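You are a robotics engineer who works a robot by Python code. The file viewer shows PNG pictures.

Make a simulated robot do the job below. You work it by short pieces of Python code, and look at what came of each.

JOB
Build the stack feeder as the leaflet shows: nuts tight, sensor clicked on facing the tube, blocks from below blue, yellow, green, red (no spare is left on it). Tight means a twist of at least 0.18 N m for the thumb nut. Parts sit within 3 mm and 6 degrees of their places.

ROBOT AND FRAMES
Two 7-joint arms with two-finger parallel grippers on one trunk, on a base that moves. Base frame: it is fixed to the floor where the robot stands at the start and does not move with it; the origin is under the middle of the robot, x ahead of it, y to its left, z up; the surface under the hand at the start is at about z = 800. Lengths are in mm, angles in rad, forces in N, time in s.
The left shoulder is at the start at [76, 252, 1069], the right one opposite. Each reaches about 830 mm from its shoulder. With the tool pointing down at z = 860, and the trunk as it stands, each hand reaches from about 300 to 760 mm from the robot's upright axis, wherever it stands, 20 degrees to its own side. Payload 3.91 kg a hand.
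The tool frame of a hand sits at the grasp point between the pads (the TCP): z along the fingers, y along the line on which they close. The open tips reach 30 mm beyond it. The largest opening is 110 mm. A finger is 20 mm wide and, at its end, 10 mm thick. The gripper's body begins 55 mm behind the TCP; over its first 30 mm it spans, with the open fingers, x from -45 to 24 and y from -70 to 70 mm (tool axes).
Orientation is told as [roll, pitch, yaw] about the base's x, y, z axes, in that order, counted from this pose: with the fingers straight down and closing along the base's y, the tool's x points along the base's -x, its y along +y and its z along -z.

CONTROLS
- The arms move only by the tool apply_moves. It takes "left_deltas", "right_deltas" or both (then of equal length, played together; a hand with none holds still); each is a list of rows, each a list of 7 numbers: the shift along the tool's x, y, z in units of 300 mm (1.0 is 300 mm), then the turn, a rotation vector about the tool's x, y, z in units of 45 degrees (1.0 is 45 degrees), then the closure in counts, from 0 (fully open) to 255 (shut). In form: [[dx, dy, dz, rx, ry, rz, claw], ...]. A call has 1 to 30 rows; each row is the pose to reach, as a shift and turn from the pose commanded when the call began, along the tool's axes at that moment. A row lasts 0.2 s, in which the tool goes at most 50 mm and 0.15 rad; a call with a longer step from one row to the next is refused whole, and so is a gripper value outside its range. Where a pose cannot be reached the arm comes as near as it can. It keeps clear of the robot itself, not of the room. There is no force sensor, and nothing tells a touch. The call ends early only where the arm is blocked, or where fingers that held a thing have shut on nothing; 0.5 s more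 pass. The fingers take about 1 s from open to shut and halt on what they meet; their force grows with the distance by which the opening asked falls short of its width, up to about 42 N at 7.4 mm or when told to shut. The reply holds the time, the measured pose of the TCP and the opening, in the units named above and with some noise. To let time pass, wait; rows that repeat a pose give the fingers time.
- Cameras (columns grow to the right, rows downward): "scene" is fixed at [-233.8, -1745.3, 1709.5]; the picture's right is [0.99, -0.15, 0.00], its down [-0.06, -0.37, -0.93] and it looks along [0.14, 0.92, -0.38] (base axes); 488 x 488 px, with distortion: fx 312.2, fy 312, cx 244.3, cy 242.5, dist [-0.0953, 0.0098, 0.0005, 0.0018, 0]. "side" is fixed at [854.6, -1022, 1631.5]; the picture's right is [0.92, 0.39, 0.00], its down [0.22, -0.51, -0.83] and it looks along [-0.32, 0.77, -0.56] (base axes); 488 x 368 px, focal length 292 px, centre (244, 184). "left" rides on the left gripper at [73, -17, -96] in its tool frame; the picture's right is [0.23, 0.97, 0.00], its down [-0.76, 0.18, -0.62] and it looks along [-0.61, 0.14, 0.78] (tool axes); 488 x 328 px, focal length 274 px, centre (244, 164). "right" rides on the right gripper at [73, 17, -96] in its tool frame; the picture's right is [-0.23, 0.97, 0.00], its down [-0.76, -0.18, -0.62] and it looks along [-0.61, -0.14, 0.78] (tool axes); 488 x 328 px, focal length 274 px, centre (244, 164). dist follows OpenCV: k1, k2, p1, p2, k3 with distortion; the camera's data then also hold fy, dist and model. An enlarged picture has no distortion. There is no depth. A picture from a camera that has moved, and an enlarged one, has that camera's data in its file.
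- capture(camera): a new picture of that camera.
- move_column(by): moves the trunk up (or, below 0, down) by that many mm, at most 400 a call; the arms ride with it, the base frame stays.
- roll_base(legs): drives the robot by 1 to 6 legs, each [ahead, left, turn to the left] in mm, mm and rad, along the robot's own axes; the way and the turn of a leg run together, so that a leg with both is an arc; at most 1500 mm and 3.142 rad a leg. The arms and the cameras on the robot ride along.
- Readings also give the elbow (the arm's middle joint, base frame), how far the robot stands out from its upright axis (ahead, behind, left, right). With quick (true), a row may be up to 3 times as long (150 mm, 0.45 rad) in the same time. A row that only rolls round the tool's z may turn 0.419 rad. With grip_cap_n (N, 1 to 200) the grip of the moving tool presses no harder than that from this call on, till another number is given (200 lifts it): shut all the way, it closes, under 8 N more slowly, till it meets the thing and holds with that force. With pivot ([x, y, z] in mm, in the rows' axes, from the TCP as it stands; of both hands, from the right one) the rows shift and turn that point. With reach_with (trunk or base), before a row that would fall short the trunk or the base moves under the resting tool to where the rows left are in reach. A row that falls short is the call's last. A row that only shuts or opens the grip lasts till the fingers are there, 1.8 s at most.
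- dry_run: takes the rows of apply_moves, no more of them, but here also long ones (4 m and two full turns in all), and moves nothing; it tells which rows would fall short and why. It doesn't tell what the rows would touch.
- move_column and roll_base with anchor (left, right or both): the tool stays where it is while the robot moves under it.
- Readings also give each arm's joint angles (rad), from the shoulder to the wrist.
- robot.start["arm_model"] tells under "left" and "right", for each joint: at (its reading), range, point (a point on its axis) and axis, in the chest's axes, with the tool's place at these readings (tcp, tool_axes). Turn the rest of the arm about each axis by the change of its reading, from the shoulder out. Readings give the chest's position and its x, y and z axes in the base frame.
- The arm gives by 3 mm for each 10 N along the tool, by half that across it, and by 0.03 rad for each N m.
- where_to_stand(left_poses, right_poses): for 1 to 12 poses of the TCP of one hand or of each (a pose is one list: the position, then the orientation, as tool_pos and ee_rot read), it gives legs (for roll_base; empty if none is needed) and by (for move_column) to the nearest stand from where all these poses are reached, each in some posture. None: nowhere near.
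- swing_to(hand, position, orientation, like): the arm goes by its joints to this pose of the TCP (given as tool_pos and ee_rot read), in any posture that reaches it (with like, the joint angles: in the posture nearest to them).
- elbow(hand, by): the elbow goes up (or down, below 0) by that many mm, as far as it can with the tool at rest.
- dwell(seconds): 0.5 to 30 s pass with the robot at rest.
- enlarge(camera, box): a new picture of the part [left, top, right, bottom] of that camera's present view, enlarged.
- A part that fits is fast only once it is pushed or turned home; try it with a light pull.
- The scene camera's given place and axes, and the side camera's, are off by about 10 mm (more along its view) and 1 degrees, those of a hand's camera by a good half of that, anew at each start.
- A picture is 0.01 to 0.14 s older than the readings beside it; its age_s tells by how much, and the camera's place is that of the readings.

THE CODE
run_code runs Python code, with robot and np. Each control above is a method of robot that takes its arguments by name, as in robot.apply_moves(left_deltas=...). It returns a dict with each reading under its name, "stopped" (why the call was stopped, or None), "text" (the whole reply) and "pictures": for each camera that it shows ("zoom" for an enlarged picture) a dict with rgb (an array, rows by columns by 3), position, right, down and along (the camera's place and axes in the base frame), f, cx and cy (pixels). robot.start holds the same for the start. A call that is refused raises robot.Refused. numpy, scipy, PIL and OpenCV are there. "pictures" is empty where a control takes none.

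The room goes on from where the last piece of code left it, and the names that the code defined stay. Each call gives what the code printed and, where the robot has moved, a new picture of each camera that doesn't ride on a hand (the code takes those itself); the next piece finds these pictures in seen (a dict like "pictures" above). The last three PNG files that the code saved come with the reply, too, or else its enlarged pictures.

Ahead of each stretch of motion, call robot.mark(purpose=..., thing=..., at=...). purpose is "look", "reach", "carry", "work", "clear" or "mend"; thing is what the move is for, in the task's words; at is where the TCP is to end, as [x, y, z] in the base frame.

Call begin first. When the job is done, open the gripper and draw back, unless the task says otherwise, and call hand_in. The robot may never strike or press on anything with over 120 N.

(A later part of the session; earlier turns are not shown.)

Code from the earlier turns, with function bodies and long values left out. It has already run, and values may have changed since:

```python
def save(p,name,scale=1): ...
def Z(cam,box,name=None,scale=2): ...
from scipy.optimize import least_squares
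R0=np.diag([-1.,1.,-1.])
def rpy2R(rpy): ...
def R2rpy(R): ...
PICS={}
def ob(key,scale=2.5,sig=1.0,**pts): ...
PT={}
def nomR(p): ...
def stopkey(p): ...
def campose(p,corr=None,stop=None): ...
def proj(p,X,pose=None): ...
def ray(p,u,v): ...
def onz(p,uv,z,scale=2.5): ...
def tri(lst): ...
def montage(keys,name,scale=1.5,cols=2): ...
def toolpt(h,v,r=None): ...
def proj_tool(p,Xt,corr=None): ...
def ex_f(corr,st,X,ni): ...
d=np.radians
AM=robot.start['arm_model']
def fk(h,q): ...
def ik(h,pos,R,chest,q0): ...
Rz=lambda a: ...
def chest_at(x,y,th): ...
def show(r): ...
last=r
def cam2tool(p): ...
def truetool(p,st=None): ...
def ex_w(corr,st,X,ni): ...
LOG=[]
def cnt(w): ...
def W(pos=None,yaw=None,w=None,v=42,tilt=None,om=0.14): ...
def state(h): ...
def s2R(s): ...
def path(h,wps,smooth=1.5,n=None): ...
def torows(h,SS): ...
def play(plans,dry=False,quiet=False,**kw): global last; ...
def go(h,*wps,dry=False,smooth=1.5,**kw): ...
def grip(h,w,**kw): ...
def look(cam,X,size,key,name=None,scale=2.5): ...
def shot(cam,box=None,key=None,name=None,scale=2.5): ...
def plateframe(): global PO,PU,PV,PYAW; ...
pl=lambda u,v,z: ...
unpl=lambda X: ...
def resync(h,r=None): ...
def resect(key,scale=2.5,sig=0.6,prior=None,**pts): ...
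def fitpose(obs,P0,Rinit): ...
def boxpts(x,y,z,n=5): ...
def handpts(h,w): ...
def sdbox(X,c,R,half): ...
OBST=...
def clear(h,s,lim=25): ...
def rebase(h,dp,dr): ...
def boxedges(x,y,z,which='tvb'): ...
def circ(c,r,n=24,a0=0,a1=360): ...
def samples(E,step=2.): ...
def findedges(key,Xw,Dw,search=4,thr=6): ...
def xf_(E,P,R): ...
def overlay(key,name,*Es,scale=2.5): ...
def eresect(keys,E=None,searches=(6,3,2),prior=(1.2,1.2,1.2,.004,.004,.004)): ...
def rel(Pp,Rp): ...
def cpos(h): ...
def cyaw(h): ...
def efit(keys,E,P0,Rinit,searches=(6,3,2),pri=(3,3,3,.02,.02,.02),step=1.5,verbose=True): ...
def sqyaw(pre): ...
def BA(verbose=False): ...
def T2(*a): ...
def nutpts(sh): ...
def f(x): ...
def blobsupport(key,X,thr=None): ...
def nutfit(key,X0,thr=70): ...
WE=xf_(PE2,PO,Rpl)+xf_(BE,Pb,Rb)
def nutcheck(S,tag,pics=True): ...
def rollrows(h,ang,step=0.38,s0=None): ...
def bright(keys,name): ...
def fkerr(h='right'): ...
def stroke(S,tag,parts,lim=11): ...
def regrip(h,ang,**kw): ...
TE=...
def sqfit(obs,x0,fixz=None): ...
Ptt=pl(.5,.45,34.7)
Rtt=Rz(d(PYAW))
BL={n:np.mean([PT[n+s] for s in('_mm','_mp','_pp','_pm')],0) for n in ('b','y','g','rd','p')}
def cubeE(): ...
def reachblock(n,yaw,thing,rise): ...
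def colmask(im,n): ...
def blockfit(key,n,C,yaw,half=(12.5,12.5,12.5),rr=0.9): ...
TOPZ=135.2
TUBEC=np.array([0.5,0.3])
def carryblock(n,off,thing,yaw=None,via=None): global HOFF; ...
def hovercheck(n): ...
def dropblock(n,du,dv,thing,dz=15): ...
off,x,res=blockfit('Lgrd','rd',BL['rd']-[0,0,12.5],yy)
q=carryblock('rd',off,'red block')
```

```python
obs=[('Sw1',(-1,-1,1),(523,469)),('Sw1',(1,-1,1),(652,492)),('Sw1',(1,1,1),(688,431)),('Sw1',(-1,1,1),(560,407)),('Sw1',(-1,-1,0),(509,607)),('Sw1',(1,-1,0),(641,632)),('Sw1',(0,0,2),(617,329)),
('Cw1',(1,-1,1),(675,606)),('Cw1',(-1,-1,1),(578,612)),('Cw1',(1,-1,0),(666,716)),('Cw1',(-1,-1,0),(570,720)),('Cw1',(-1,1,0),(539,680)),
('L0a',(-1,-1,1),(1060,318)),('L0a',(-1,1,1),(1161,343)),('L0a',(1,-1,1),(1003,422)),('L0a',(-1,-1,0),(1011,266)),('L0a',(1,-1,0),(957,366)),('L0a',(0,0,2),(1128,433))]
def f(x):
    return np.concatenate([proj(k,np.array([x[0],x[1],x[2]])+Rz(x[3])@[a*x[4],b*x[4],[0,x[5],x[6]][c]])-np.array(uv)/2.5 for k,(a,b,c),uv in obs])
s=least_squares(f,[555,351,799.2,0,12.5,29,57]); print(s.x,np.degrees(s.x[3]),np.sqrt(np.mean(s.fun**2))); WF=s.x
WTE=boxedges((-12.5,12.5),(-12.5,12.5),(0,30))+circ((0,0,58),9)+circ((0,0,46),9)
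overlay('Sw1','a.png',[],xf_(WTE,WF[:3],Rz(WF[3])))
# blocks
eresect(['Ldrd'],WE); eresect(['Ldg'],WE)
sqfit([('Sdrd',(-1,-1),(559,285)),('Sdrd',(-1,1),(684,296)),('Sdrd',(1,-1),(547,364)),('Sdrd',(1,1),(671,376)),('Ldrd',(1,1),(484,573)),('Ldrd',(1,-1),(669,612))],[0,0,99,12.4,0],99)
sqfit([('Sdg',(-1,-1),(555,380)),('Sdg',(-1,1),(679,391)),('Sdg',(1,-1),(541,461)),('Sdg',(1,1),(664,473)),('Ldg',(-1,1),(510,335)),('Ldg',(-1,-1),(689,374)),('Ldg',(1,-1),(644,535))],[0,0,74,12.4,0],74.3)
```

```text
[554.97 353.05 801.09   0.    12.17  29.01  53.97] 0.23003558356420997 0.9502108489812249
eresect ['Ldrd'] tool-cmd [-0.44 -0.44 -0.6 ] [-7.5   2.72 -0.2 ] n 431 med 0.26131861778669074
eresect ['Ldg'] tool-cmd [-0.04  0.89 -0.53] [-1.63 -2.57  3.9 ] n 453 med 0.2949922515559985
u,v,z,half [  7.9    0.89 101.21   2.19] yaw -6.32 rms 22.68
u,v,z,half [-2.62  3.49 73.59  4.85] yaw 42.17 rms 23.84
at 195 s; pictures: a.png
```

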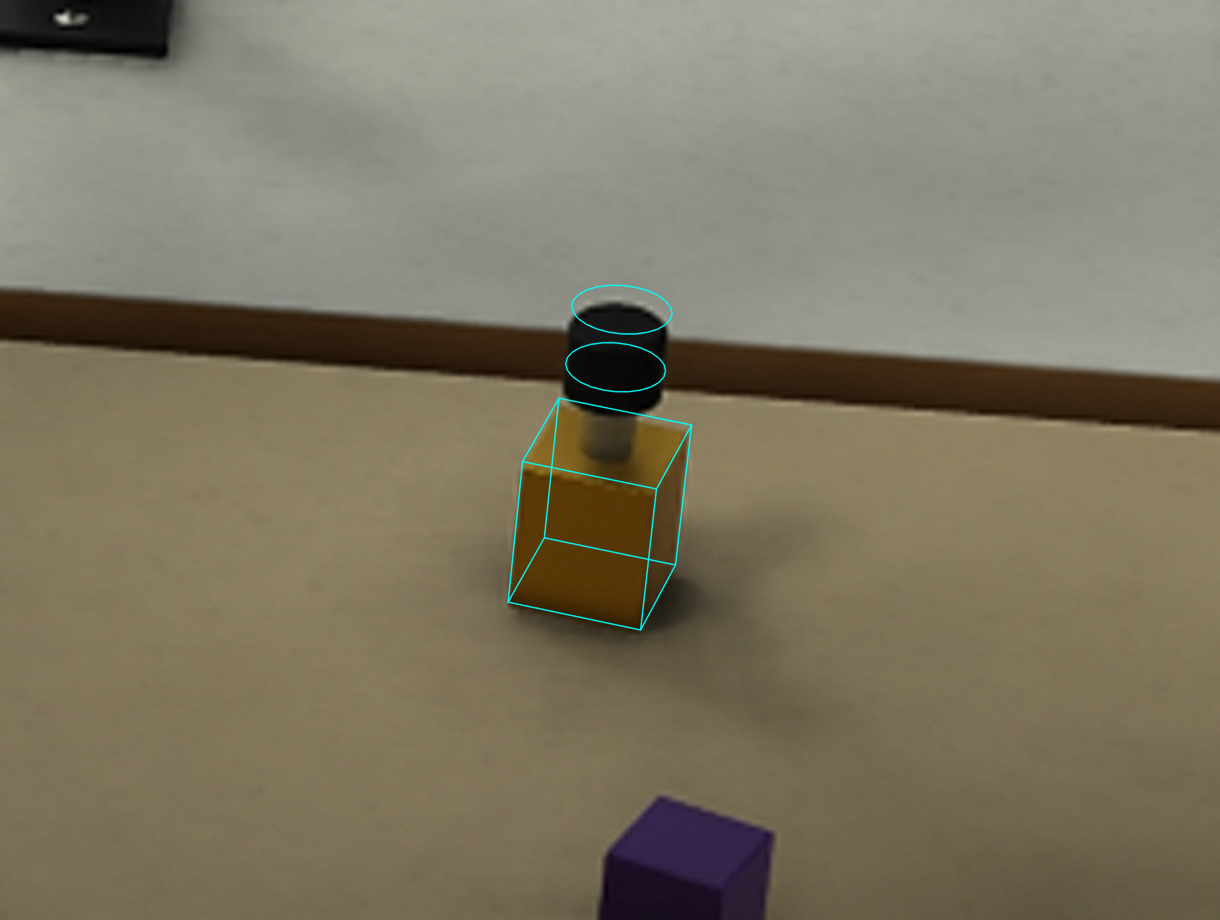

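```python
sqfit([('Sdrd',(-1,-1),(559,285)),('Sdrd',(-1,1),(684,296)),('Sdrd',(1,-1),(547,364)),('Sdrd',(1,1),(671,376)),('Ldrd',(1,-1),(484,573)),('Ldrd',(1,1),(669,612))],[0,0,99,12.4,0],99)
sqfit([('Sdg',(-1,-1),(555,380)),('Sdg',(-1,1),(679,391)),('Sdg',(1,-1),(541,461)),('Sdg',(1,1),(664,473)),('Ldg',(-1,-1),(510,335)),('Ldg',(-1,1),(689,374)),('Ldg',(1,1),(644,535))],[0,0,74,12.4,0],74.3)
print(AM['left']['range'])
WTE=boxedges((-12.4,12.4),(-12.4,12.4),(0,30))+circ((0,0,55),9)+circ((0,0,43),9)
WP=np.array([555.0,353.0,799.8]); yy=-89.8
G=WP+[0,0,55+30-15]; P0=cpos('left'); top=P0+[0,0,14]; mid=top+(G-top)*0.3; mid[2]=top[2]
SS=path('left',[W(top,v=22),W(mid,cyaw('left')+(yy-cyaw('left'))*.3),W(G+[0,0,45],yy),W(G,v=18)])
for q in SS:
    c=clear('left',q,15); c=[x for x in c if x[1]!='weight']
    if c: print(q[:3],c)
r=play({'left':SS},dry=True)
if 'every row' in r['text']:
    robot.mark(purpose='reach',thing='weight',at=G.tolist()); play({'left':SS})
    shot('left',[154,40,334,161],'Lgw'); overlay('Lgw','a.png',[],xf_(WTE,WP,Rz(d(0.2))))
    look('side',WP+[0,0,40],40,'Sgw'); overlay('Sgw','b.png',[],xf_(WTE,WP,Rz(d(0.2))))
```

```text
u,v,z,half [ 0.88  0.63 99.15 12.26] yaw 0.94 rms 0.61
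u,v,z,half [ 0.64 -0.   74.41 12.26] yaw 0.8 rms 0.42
[[-1.15192, 2.96706], [-0.40143, 2.56563], [-2.56563, 2.56563], [0.03491, 2.51327], [-2.86234, 2.86234], [-2.00713, 2.00713], [-3.00197, 3.00197]]
[ 560.52 -204.21  984.4 ] [('fing', 'tube', 8.0)]
19 rows; dry: every row is in reach
left t 199.5 rows 19 cmd [555.  353.  869.8] -89.8 err [-1.1 -0.8 -0.7] [-1.99 -1.01  5.31] w 37.8 q [2.154, 1.758, -1.648, 2.135, 1.543, -1.534, -1.044] chest [204.2, -102.0, 1084.3]
at 199 s; pictures: scene, side, a.png, b.png
```

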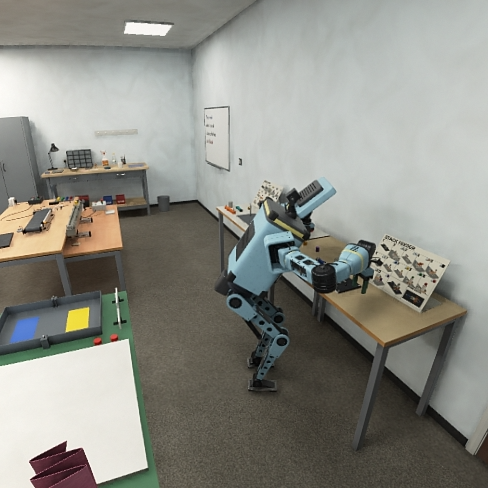

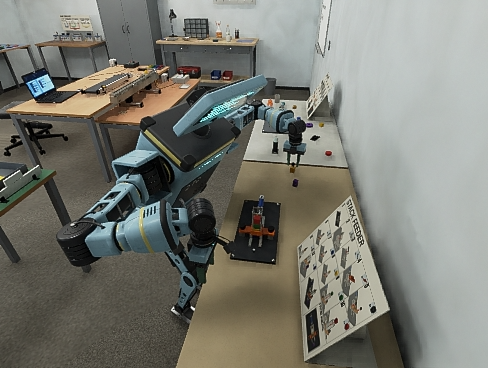

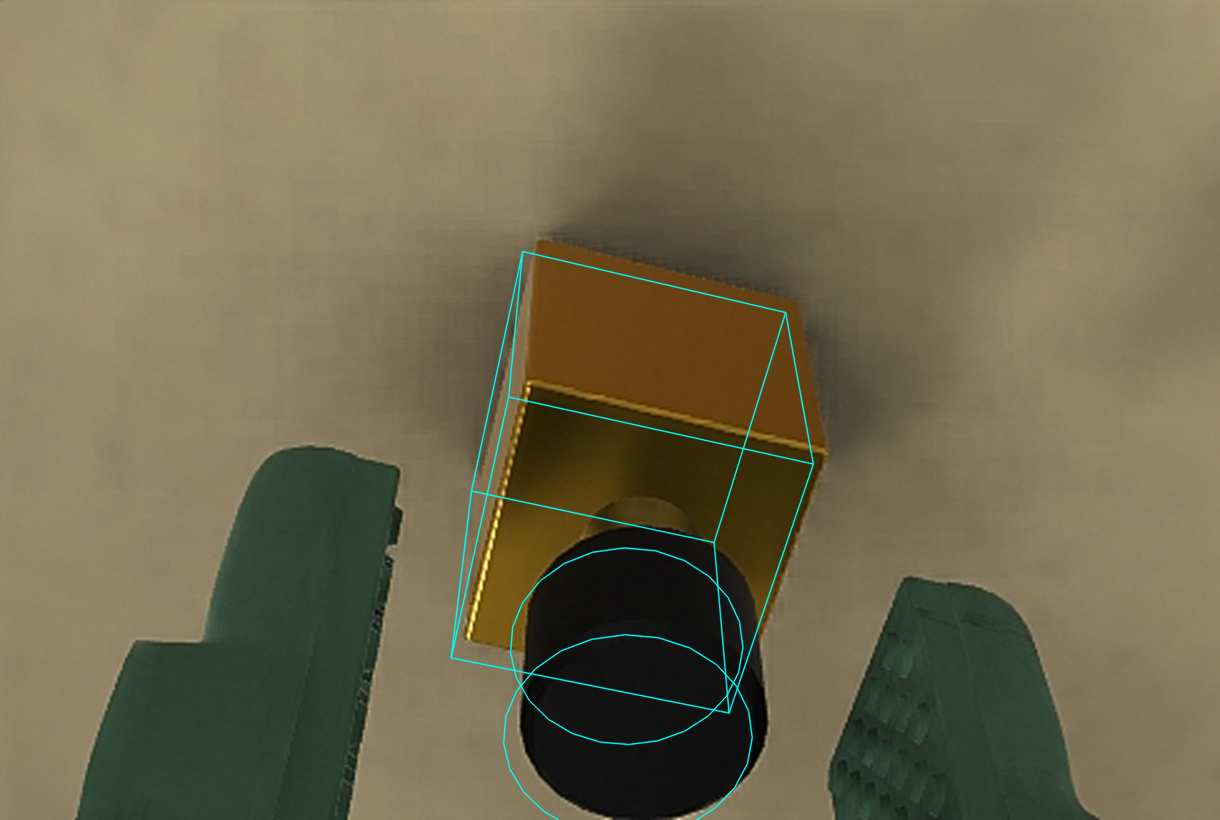

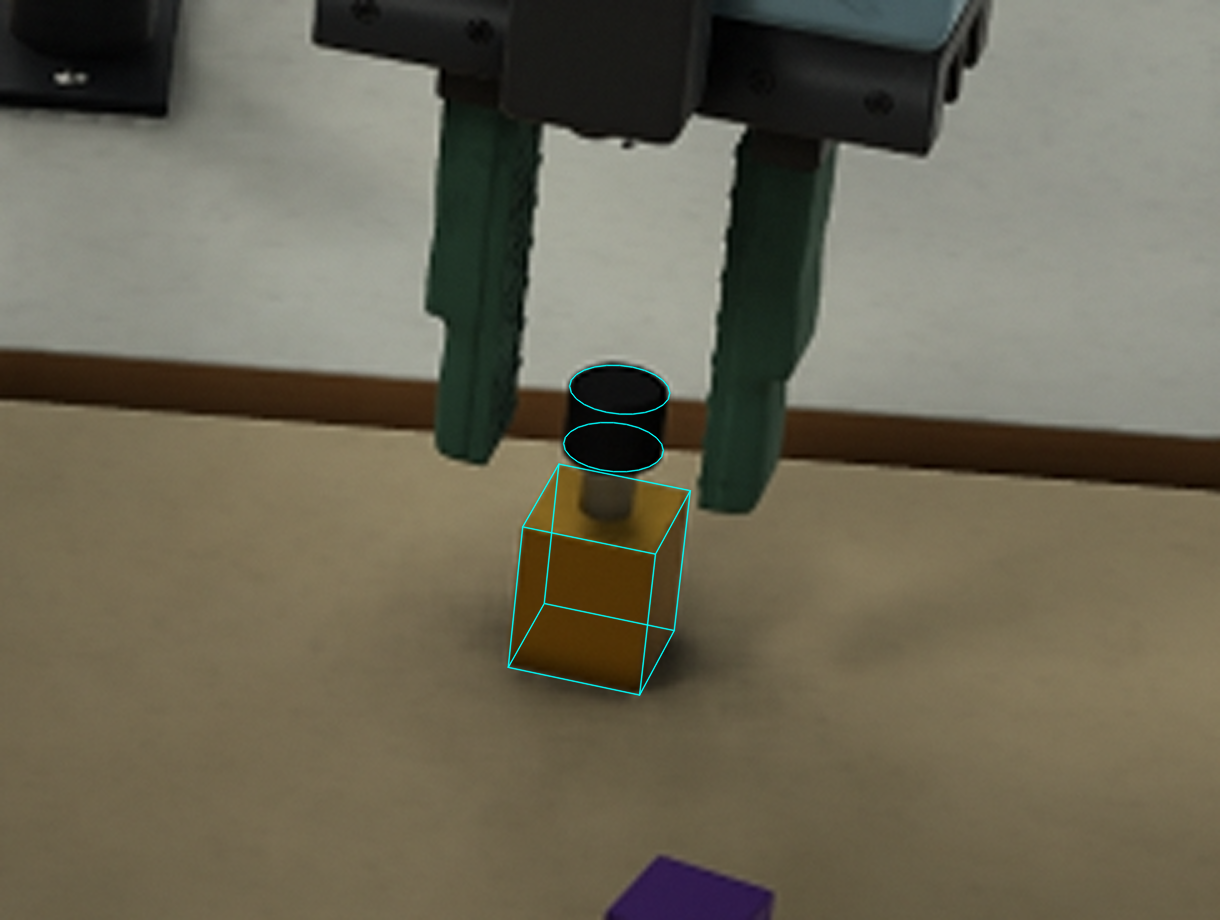

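```python
look('left',BL['p']-[0,0,17],85,'Lp1','b.png')
def wfit(key,pts,P0,yaw0):
    def f(x): return np.concatenate([proj(key,P0+[x[0],x[1],0]+Rz(d(yaw0+x[2]))@[a*x[3],b*x[3],c])-np.array(uv)/2.5 for (a,b,c),uv in pts])
    s=least_squares(f,[0,0,0,12.3]); print('wfit',s.x,np.abs(s.fun).mean()); return s.x
x=wfit('Lgw',[((-1,1,0.3),(538,239)),((1,1,0.3),(797,300)),((-1,1,29.7),(527,380)),((1,1,29.7),(827,451)),((-1,-1,29.7),(465,640))],WP,0.2)
grip('left',0)
shot('left',[154,50,334,171],'Lgw2'); overlay('Lgw2','a.png',[],xf_(WTE,WP+[0,x[1],0],Rz(d(0.2))))
```

```text
wfit [ 0.78  1.63 -0.53 12.22] 0.23789288147572735
left t 200.6 rows 1 cmd [555.  353.  869.8] -89.8 err [-1.  -0.7 -0.7] [-1.99 -4.   -3.69] w 17.6 q [2.152, 1.758, -1.646, 2.135, 1.543, -1.532, -1.052] chest [204.2, -102.0, 1084.3]
at 201 s; pictures: scene, side, b.png, a.png
```

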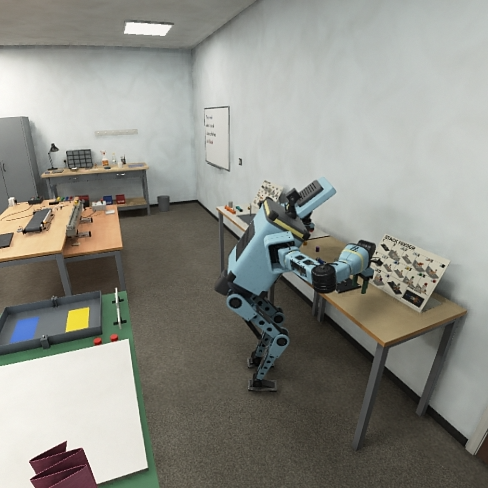

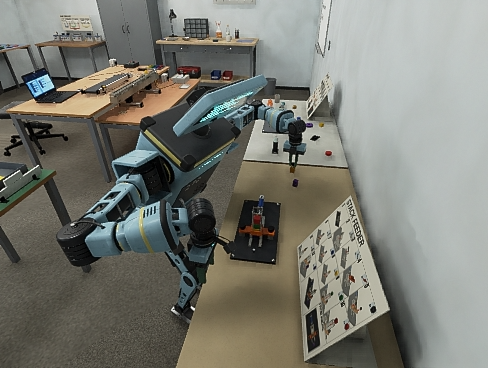

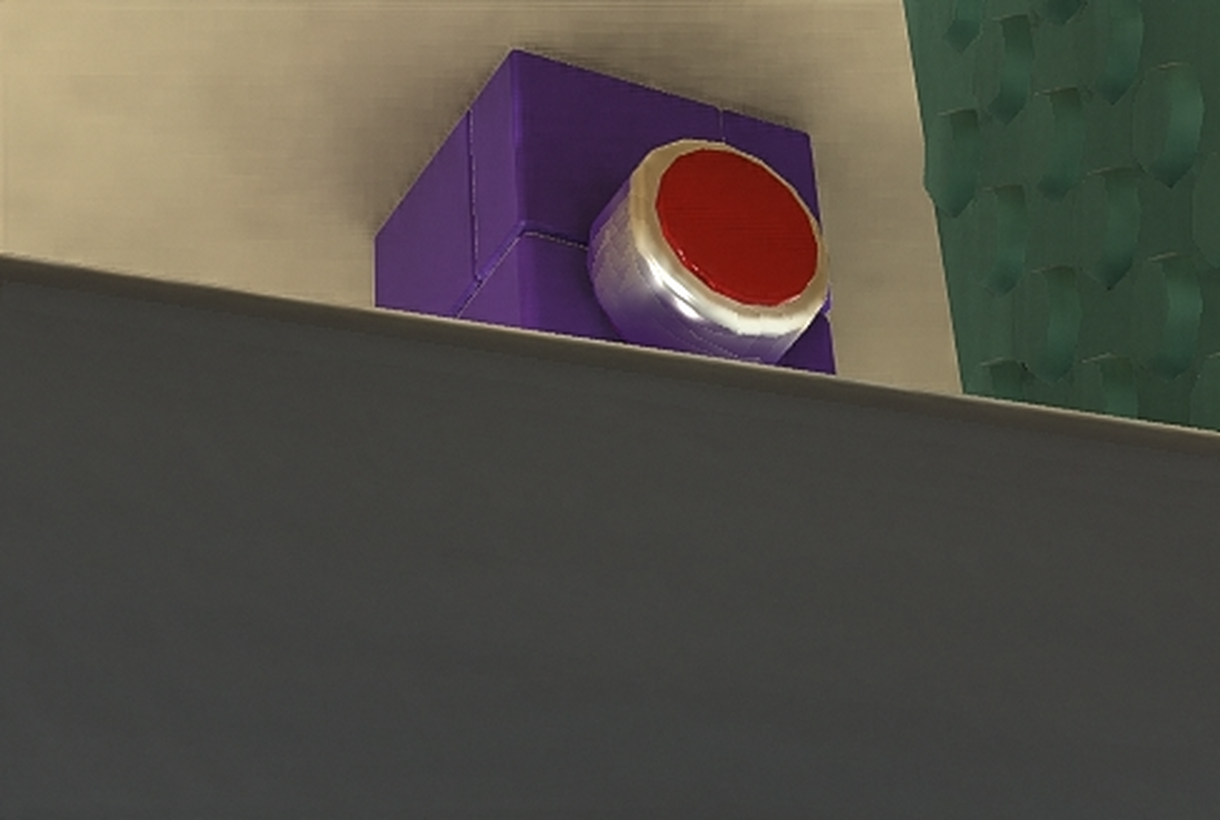

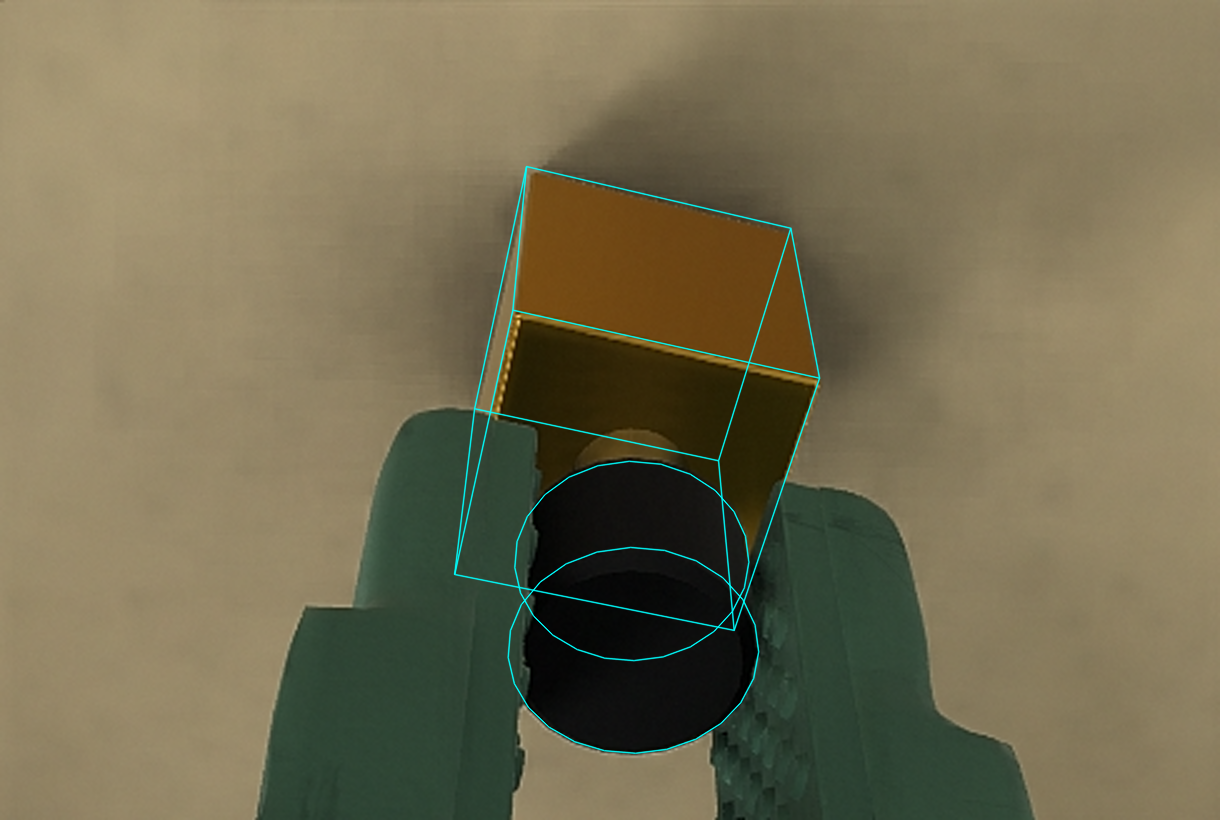

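```python
WOFF=np.array([1.5,0.1,70.4]); yaw=PYAW-90+0.4; G=cpos('left')
T=pl(*TUBEC,TOPZ)-Rz(d(yaw))@R0@WOFF
pre=T+(G-T)*0.22; pre[2]=T[2]+25
wp=[W(G+[0,0,45],v=20),W(pre,yaw+(cyaw('left')-yaw)*.15,v=38),W(T+[0,0,22],yaw,v=28),W(T+[0,0,4.5],v=12)]
r=go('left',*wp,dry=True)
def wcheck(k):
    shot('left',None,k); eresect([k],WE); P,R=truetool(k); X=P+R@WOFF; q=unpl(X); print('weight bottom',q,'gap',q[2]-TOPZ)
    shot('left',[154,30,334,151],k+'z'); look('side',pl(0,0,140),45,k+'S')
    E=xf_(WTE,X,R@R0.T)
    overlay(k+'z','a.png',xf_(TE,Ptt,Rtt),E); overlay(k+'S','b.png',xf_(TE,Ptt,Rtt),E); return q
if 'every row' in r['text']:
    robot.mark(purpose='carry',thing='weight',at=(T-[0,0,36]).tolist()); go('left',*wp); q=wcheck('Lhw')
```

```text
22 rows; dry: every row is in reach
left t 205.4 rows 22 cmd [ 560.12 -206.63 1021.01] -75.16 err [-0.82 -1.87  0.99] [-0.45 -2.19  0.76] w 17.6 q [2.433, 0.084, -1.506, 1.627, 1.885, -1.641, 0.394] chest [205.1, -103.3, 1086.5]
eresect ['Lhw'] tool-cmd [-0.12 -0.1  -0.75] [-3.48  2.02  5.47] n 427 med 0.2087490326286075
weight bottom [  0.76  -0.05 138.94] gap 3.7434534289820363
at 205 s; pictures: scene, side, a.png, b.png
```

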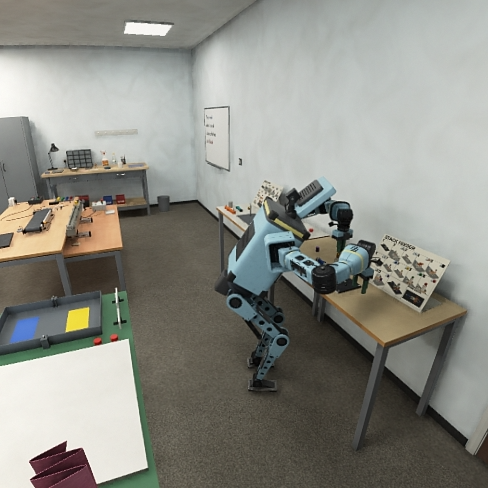

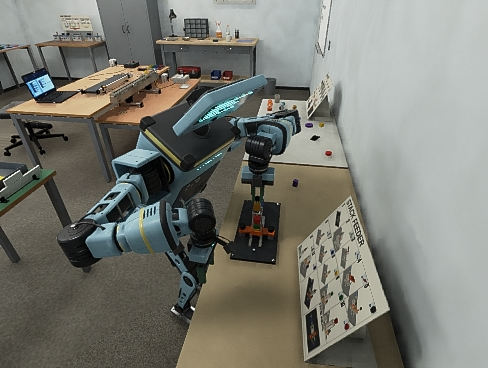

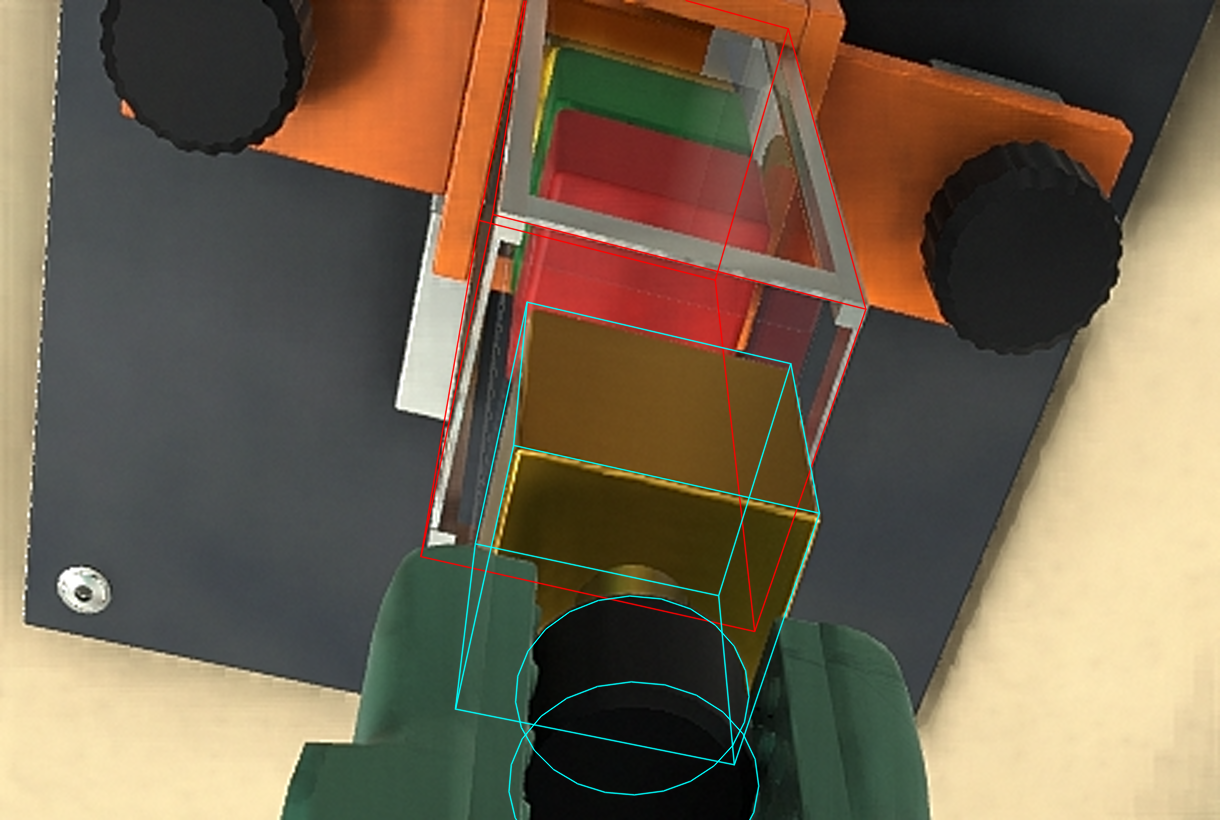

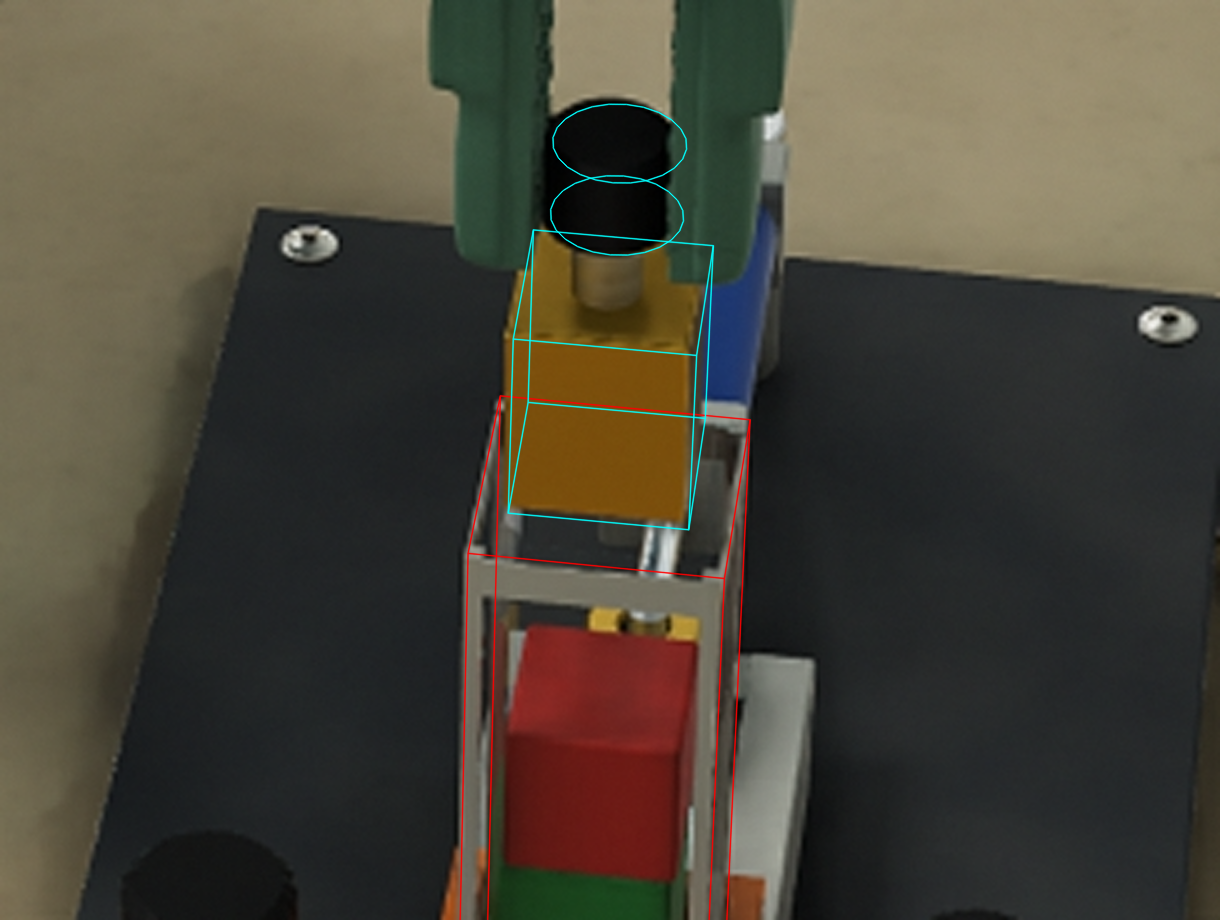

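```python
P0=cpos('left'); dl=PU*-0.3+PV*0.4
go('left',W(P0+dl+[0,0,-2],v=4),W(P0+dl+[0,0,-10],v=5),W(P0+dl+[0,0,-35],v=9),W(P0+dl+[0,0,-39.3],v=4))
q=wcheck('Liw')
```

```text
left t 207.2 rows 8 cmd [ 560.43 -206.24  981.71] -75.16 err [-0.73 -0.66  0.39] [-0.71 -1.22  0.76] w 17.6 q [2.384, 0.096, -1.566, 1.672, 1.833, -1.573, 0.41] chest [205.2, -103.3, 1086.2]
eresect ['Liw'] tool-cmd [ 0.69  0.58 -0.97] [-1.99  1.13  5.35] n 441 med 0.20543482666238636
weight bottom [-0.07  1.39 99.43] gap -35.771153490314134
at 207 s; pictures: scene, side, a.png, b.png
```

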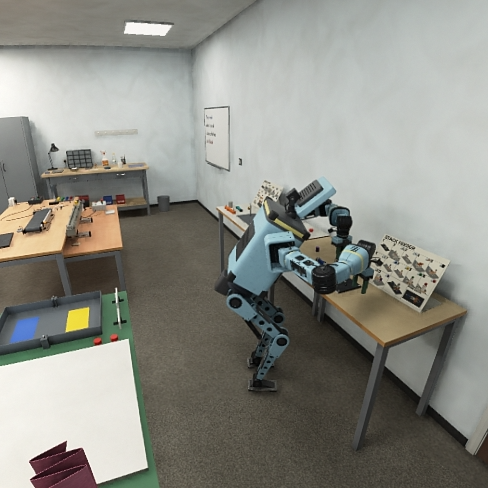

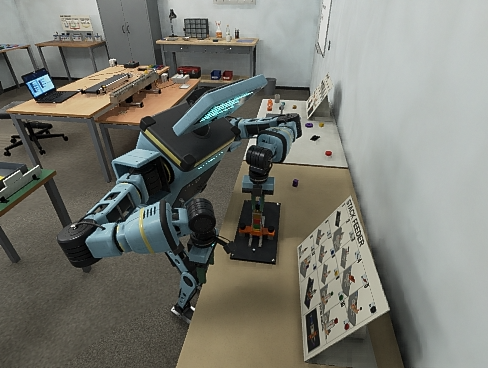

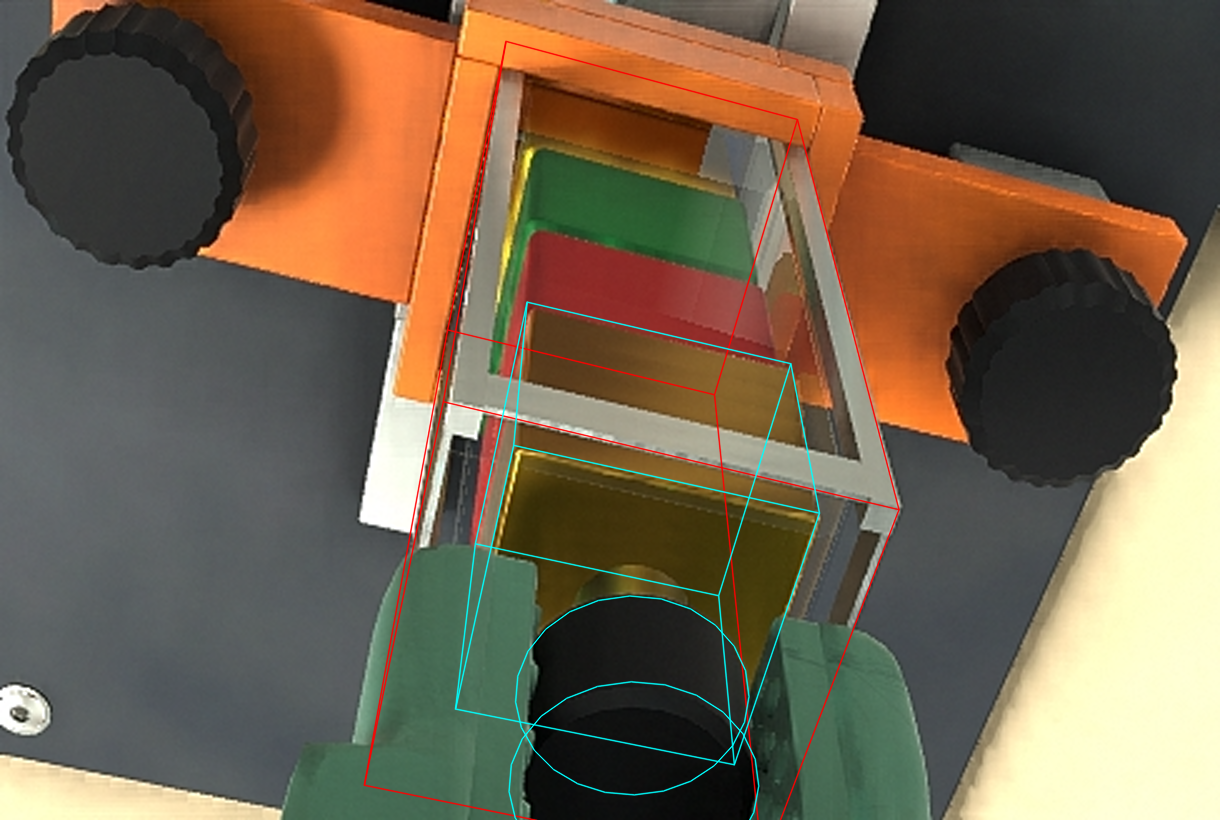

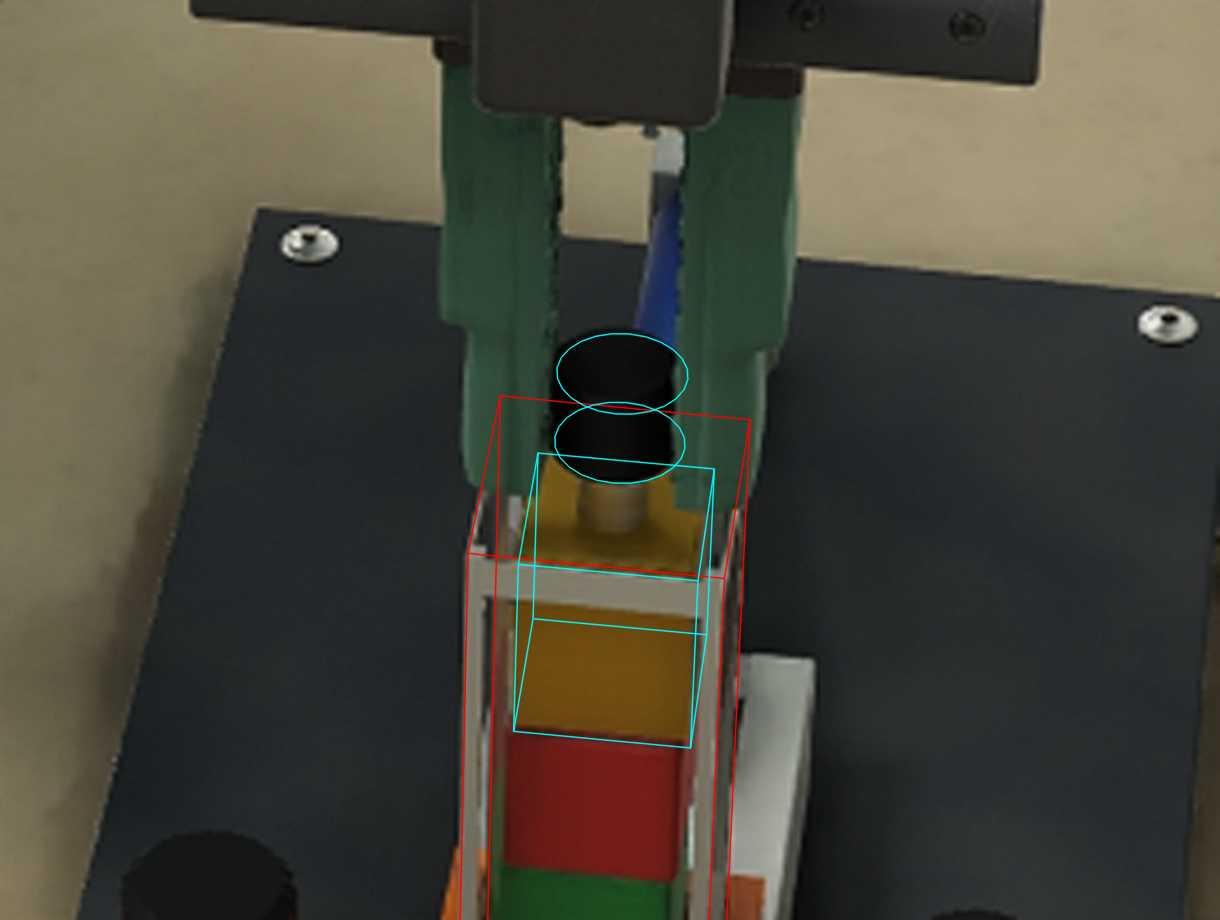

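```python
robot.mark(purpose='clear',thing='weight',at=(cpos('left')+[0,0,28]).tolist()); grip('left',40)
shot('left',[130,0,370,161],'Ldw','a.png'); look('side',pl(45,0,40),70,'Sdw','b.png')
obs=[('Sw1',(-1,-1,1),(606,851)),('Sw1',(1,-1,1),(721,889)),('Sw1',(1,1,1),(775,832)),('Sw1',(-1,1,1),(660,795)),
('Cw1',(-1,1,1),(938,751)),('Cw1',(1,1,1),(1031,751)),('Cw1',(1,-1,1),(1047,785)),('Cw1',(1,-1,0),(1036,913)),('Cw1',(-1,-1,0),(943,913)),
('L0a',(-1,-1,1),(428,406)),('L0a',(-1,1,1),(513,438)),('L0a',(1,1,1),(467,520)),('L0a',(1,-1,1),(383,486)),('L0a',(-1,-1,0),(414,343)),('L0a',(1,-1,0),(370,423)),('L0a',(-1,1,0),(493,376)),
('Lp1',(-1,1,0),(512,48)),('Lp1',(1,1,0),(810,133)),('Lp1',(-1,-1,0),(374,238))]
def f(x): return np.concatenate([proj(k,np.array([x[0],x[1],x[2]])+Rz(x[3])@[a*x[4],b*x[4],c*x[5]])-np.array(uv)/2.5 for k,(a,b,c),uv in obs if k!='Lp1'])
s=least_squares(f,[604,224,799.2,-.17,11,34]); print(s.x,np.degrees(s.x[3]),np.sqrt(np.mean(s.fun**2))); SF=s.x
c=[onz('Lp1',uv,799.3) for k,_,uv in obs[-3:]]; print(c,(c[1]+c[2])/2,np.degrees(np.arctan2(*(c[1]-c[0])[1::-1])),np.degrees(np.arctan2(*(c[0]-c[2])[1::-1])))
print('rail ends',[unpl(onz('Sdrd',uv,PO[2])) for uv in [(440,905),(487,909),(638,920)]])
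```

```text
left t 207.8 rows 1 cmd [ 560.43 -206.24  981.71] -75.16 err [-0.63 -0.56  0.39] [-0.71 -1.22  0.76] w 40.4 q [2.384, 0.096, -1.566, 1.672, 1.833, -1.573, 0.41] chest [205.1, -103.3, 1086.2]
[604.25 224.16 801.48  -0.17  10.7   32.39] -9.776132145947521 0.45828651568272083
[array([595.57, 237.77, 799.3 ]), array([616.95, 234.09, 799.3 ]), array([591.8 , 216.52, 799.3 ])] [604.38 225.31 799.3 ] -9.753377909015114 79.92945909274201
rail ends [array([ 60.61, -24.45,   0.  ]), array([ 60.27, -15.24,   0.  ]), array([58.67, 14.19,  0.  ])]
at 208 s; pictures: scene, side, a.png, b.png
```

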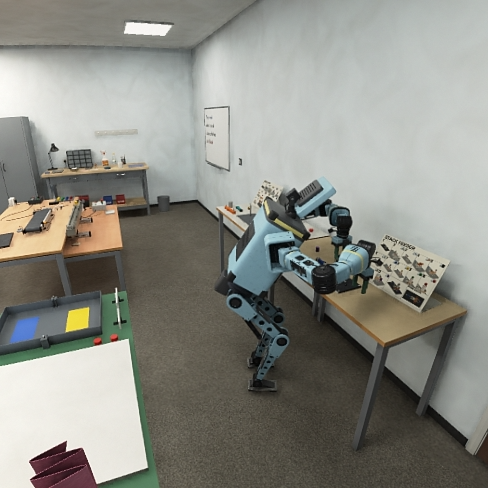

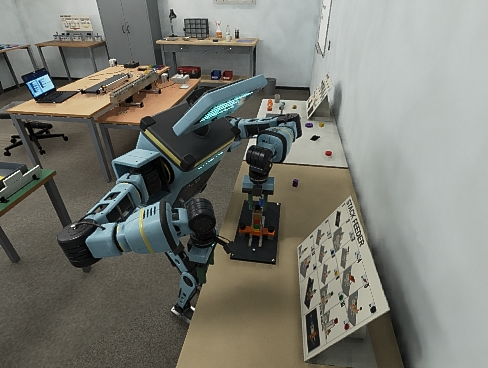

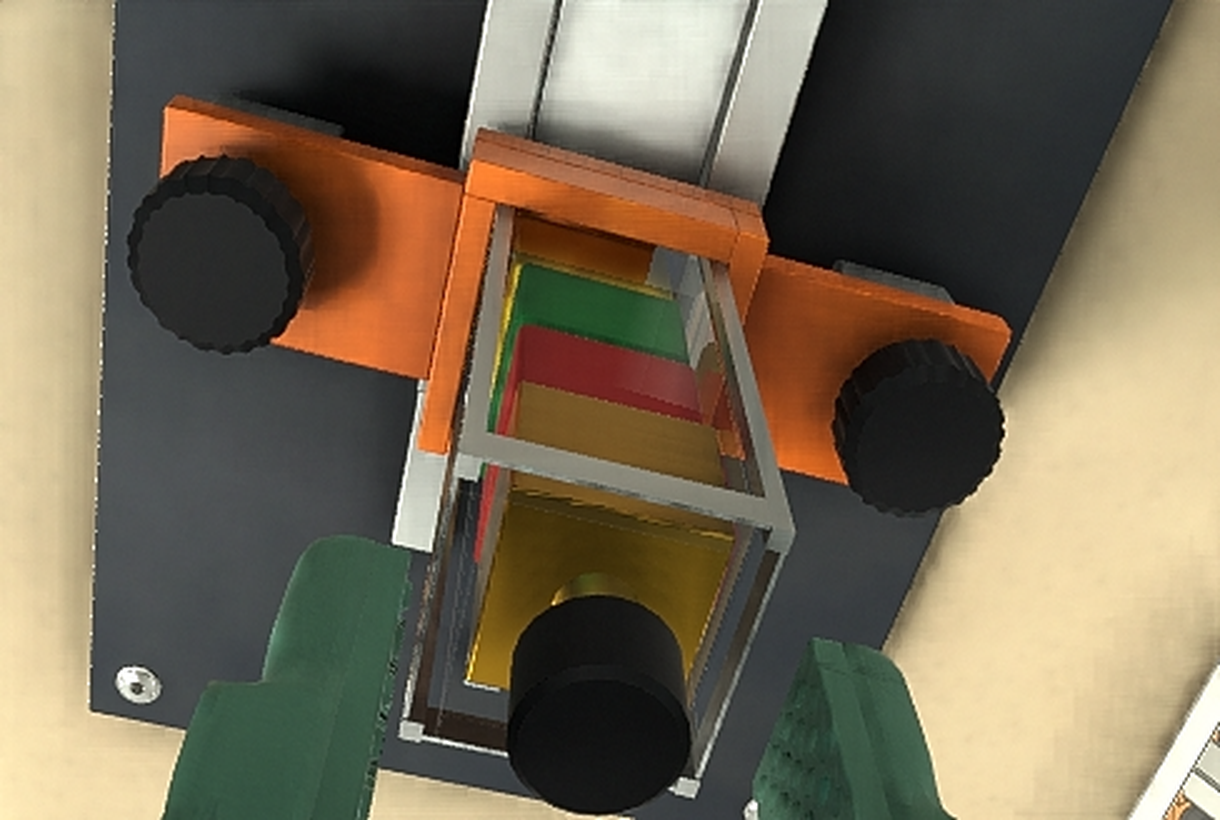

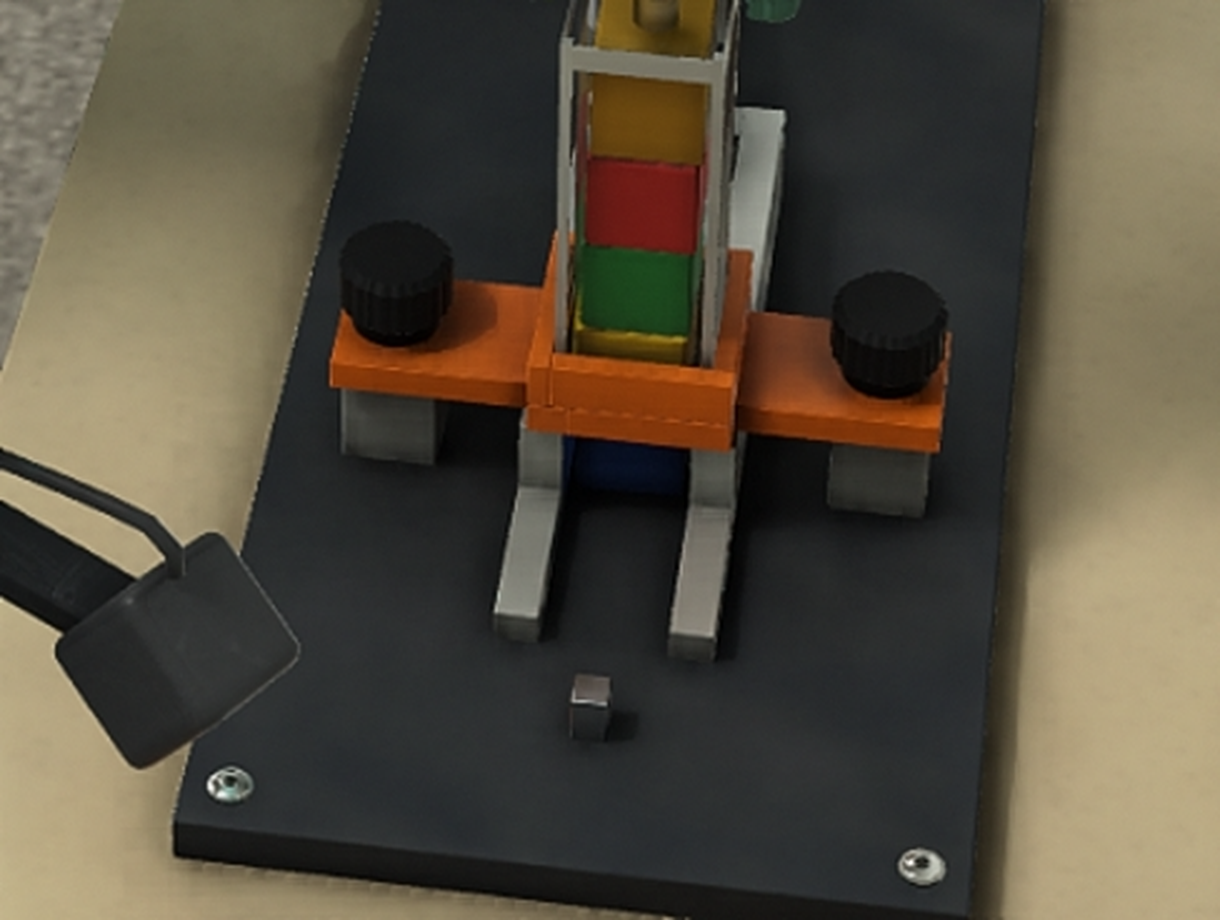

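```python
OBST.pop('weight',None); OBST['knob']=(pl(0,1,145),OBST['plate'][1],np.array([9,9,10.]))
OBST['rails']=(pl(40,0,4),OBST['plate'][1],np.array([20,24.5,4.]))
TH=d(16); SP=np.array([604.4,224.8,799.3]); SY=-9.8
def tl(yaw): return [-np.sin(d(yaw))*TH,np.cos(d(yaw))*TH]
def Rt(yaw): return s2R(np.r_[0,0,0,d(yaw),tl(yaw),0])
yg=SY-90; yp=PYAW-90
G=SP+[0,0,23]-Rt(yg)[:,2]*20; T=pl(84.9,-0.06,23)-Rt(yp)[:,2]*20
print(G,unpl(T))
print(clear('left',np.r_[G,d(yg),tl(yg),40],30)); print(clear('left',np.r_[T,d(yp),tl(yp),21],40)); print(clear('left',np.r_[T-[0,0,6],d(yp),tl(yp),36],40))
go('left',W(G,yg,tilt=tl(yg)),W(T+[0,0,150],yp,tilt=tl(yp)),W(T-[0,0,10]),dry=True)
ch=(np.array(last['chest position']),np.array(last['chest axes']).reshape(3,3).T)
print(ik('left',G,Rt(yg),ch,np.array([2.068, 1.3, -1.658, 2.135, 1.482, -1.463, -0.8])))
qq,e,el=ik('left',T,Rt(yp),ch,np.array(last['left_joint angles'])); print(qq,e,'elbow',unpl(el),'wrist',unpl(ch[0]+ch[1]@fk('left',qq)[2][5]),'shoulder',unpl(ch[0]+ch[1]@fk('left',qq)[2][1]))
for h,s,r in LOG:
    if h=='left' and abs(unpl(s[:3])[0])<20 and s[2]<900: print(unpl(s[:3]),r['left_joint angles'],unpl(r[[k for k in r if 'left' in k and 'elbow' in k][0]]),r['chest position'])
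```

```text
[603.46 219.37 841.53] [90.41 -0.06 42.23]
[('fing', 'table', 9.5), ('fing', 'sensor', 3.2)]
[('fing', 'table', 21.1), ('fing', 'plate', 10.4), ('fing', 'rails', 14.9), ('cam', 'tube', 18.6), ('cam', 'knob', 7.6)]
[('fing', 'table', 15.1), ('fing', 'plate', 4.4), ('fing', 'rails', 12.7), ('cam', 'tube', 13.4), ('cam', 'knob', 7.6)]
29 rows; dry: left hand would fall short: row 24, 25, 26, 27, 28, 29 (row 24: the arm would meet the robot's body; short by 40.0 mm and 0.035 rad; no clear posture reaches the last pose from here; it does with the base 0.0 mm ahead and -100.0 to the left; it does with the tool turned by [-0.14, -0.227, -0.052] rad about the base axes; with reach_with the robot looks for a place from which the rows are in reach)
(array([ 2.09,  1.25, -1.72,  2.21,  1.3 , -1.67, -0.62]), np.float64(0.00028660644972400783), array([ 433.83,  427.57, 1067.9 ]))
[ 2.16 -0.37 -1.79  0.97  1.78 -1.68  0.15] 0.0023533302147791747 elbow [-161.91   15.28  271.32] wrist [142.81  -0.08 224.82] shoulder [-412.79 -205.41  264.85]
[  3.98 124.44  32.59] [2.056, 0.145, -1.585, 1.367, 1.513, -1.534, -2.33] [-303.33  111.87  235.29] [205.5, -102.1, 1080.2]
[  3.98 124.44  32.59] [2.056, 0.145, -1.585, 1.365, 1.513, -1.534, -2.33] [-303.33  111.87  235.29] [205.5, -102.1, 1080.2]
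[  3.98 124.44  57.59] [2.089, 0.147, -1.553, 1.372, 1.538, -1.576, -2.33] [-302.4   110.7   247.49] [205.5, -102.0, 1080.2]
at 208 s; pictures: scene, side
```

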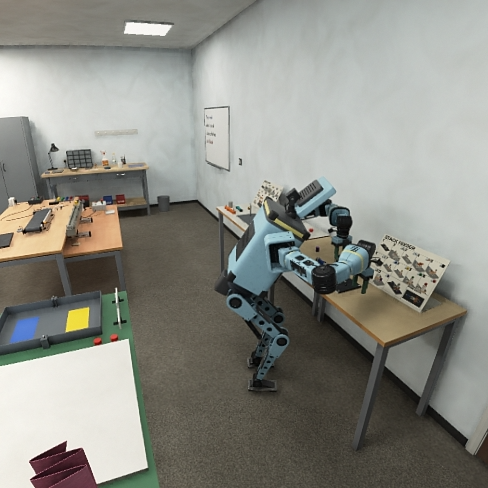

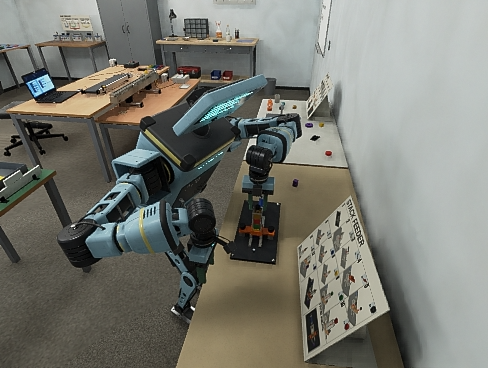

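```python
SE=boxedges((-10.75,10.75),(-10.75,10.75),(0,33))
P0=cpos('left'); top=P0+[0,0,30]; mid=top+(G-top)*0.3; mid[2]=top[2]; y0=cyaw('left')
SS=path('left',[W(top,v=18),W(mid,y0+(yg-y0)*.3,tilt=np.array(tl(yg))*.3),W(G+[0,0,52],yg,tilt=tl(yg)),W(G,v=17)])
for q in SS:
    c=clear('left',q,15); c=[x for x in c if x[1]!='sensor']
    if c: print(q[:3],c)
r=play({'left':SS},dry=True)
if 'every row' in r['text']:
    robot.mark(purpose='reach',thing='sensor',at=G.tolist()); play({'left':SS})
    shot('left',[154,60,334,181],'Lgp'); overlay('Lgp','a.png',[],xf_(SE,SP,Rz(d(SY))))
    look('side',SP+[0,0,30],35,'Sgp'); overlay('Sgp','b.png',[],xf_(SE,SP,Rz(d(SY))))
    look('scene',SP+[0,0,30],30,'Cgp'); overlay('Cgp','c.png',[],xf_(SE,SP,Rz(d(SY))))
```

```text
[ 560.43 -206.24  987.82] [('fing', 'tube', 11.6), ('fing', 'knob', 10.5)]
[ 560.61 -204.48 1003.34] [('fing', 'knob', 13.0)]
[603.46 219.37 841.53] [('fing', 'table', 9.5)]
17 rows; dry: every row is in reach
left t 211.5 rows 17 cmd [603.46 219.37 841.53] -99.8 err [ 0.24 -0.57  0.07] [-2.06 -4.52 -2.54] w 40.4 q [2.18, 1.234, -1.812, 2.211, 1.312, -1.639, -0.609] chest [204.7, -101.8, 1083.9]
at 212 s; pictures: scene, side, a.png, b.png, c.png
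```

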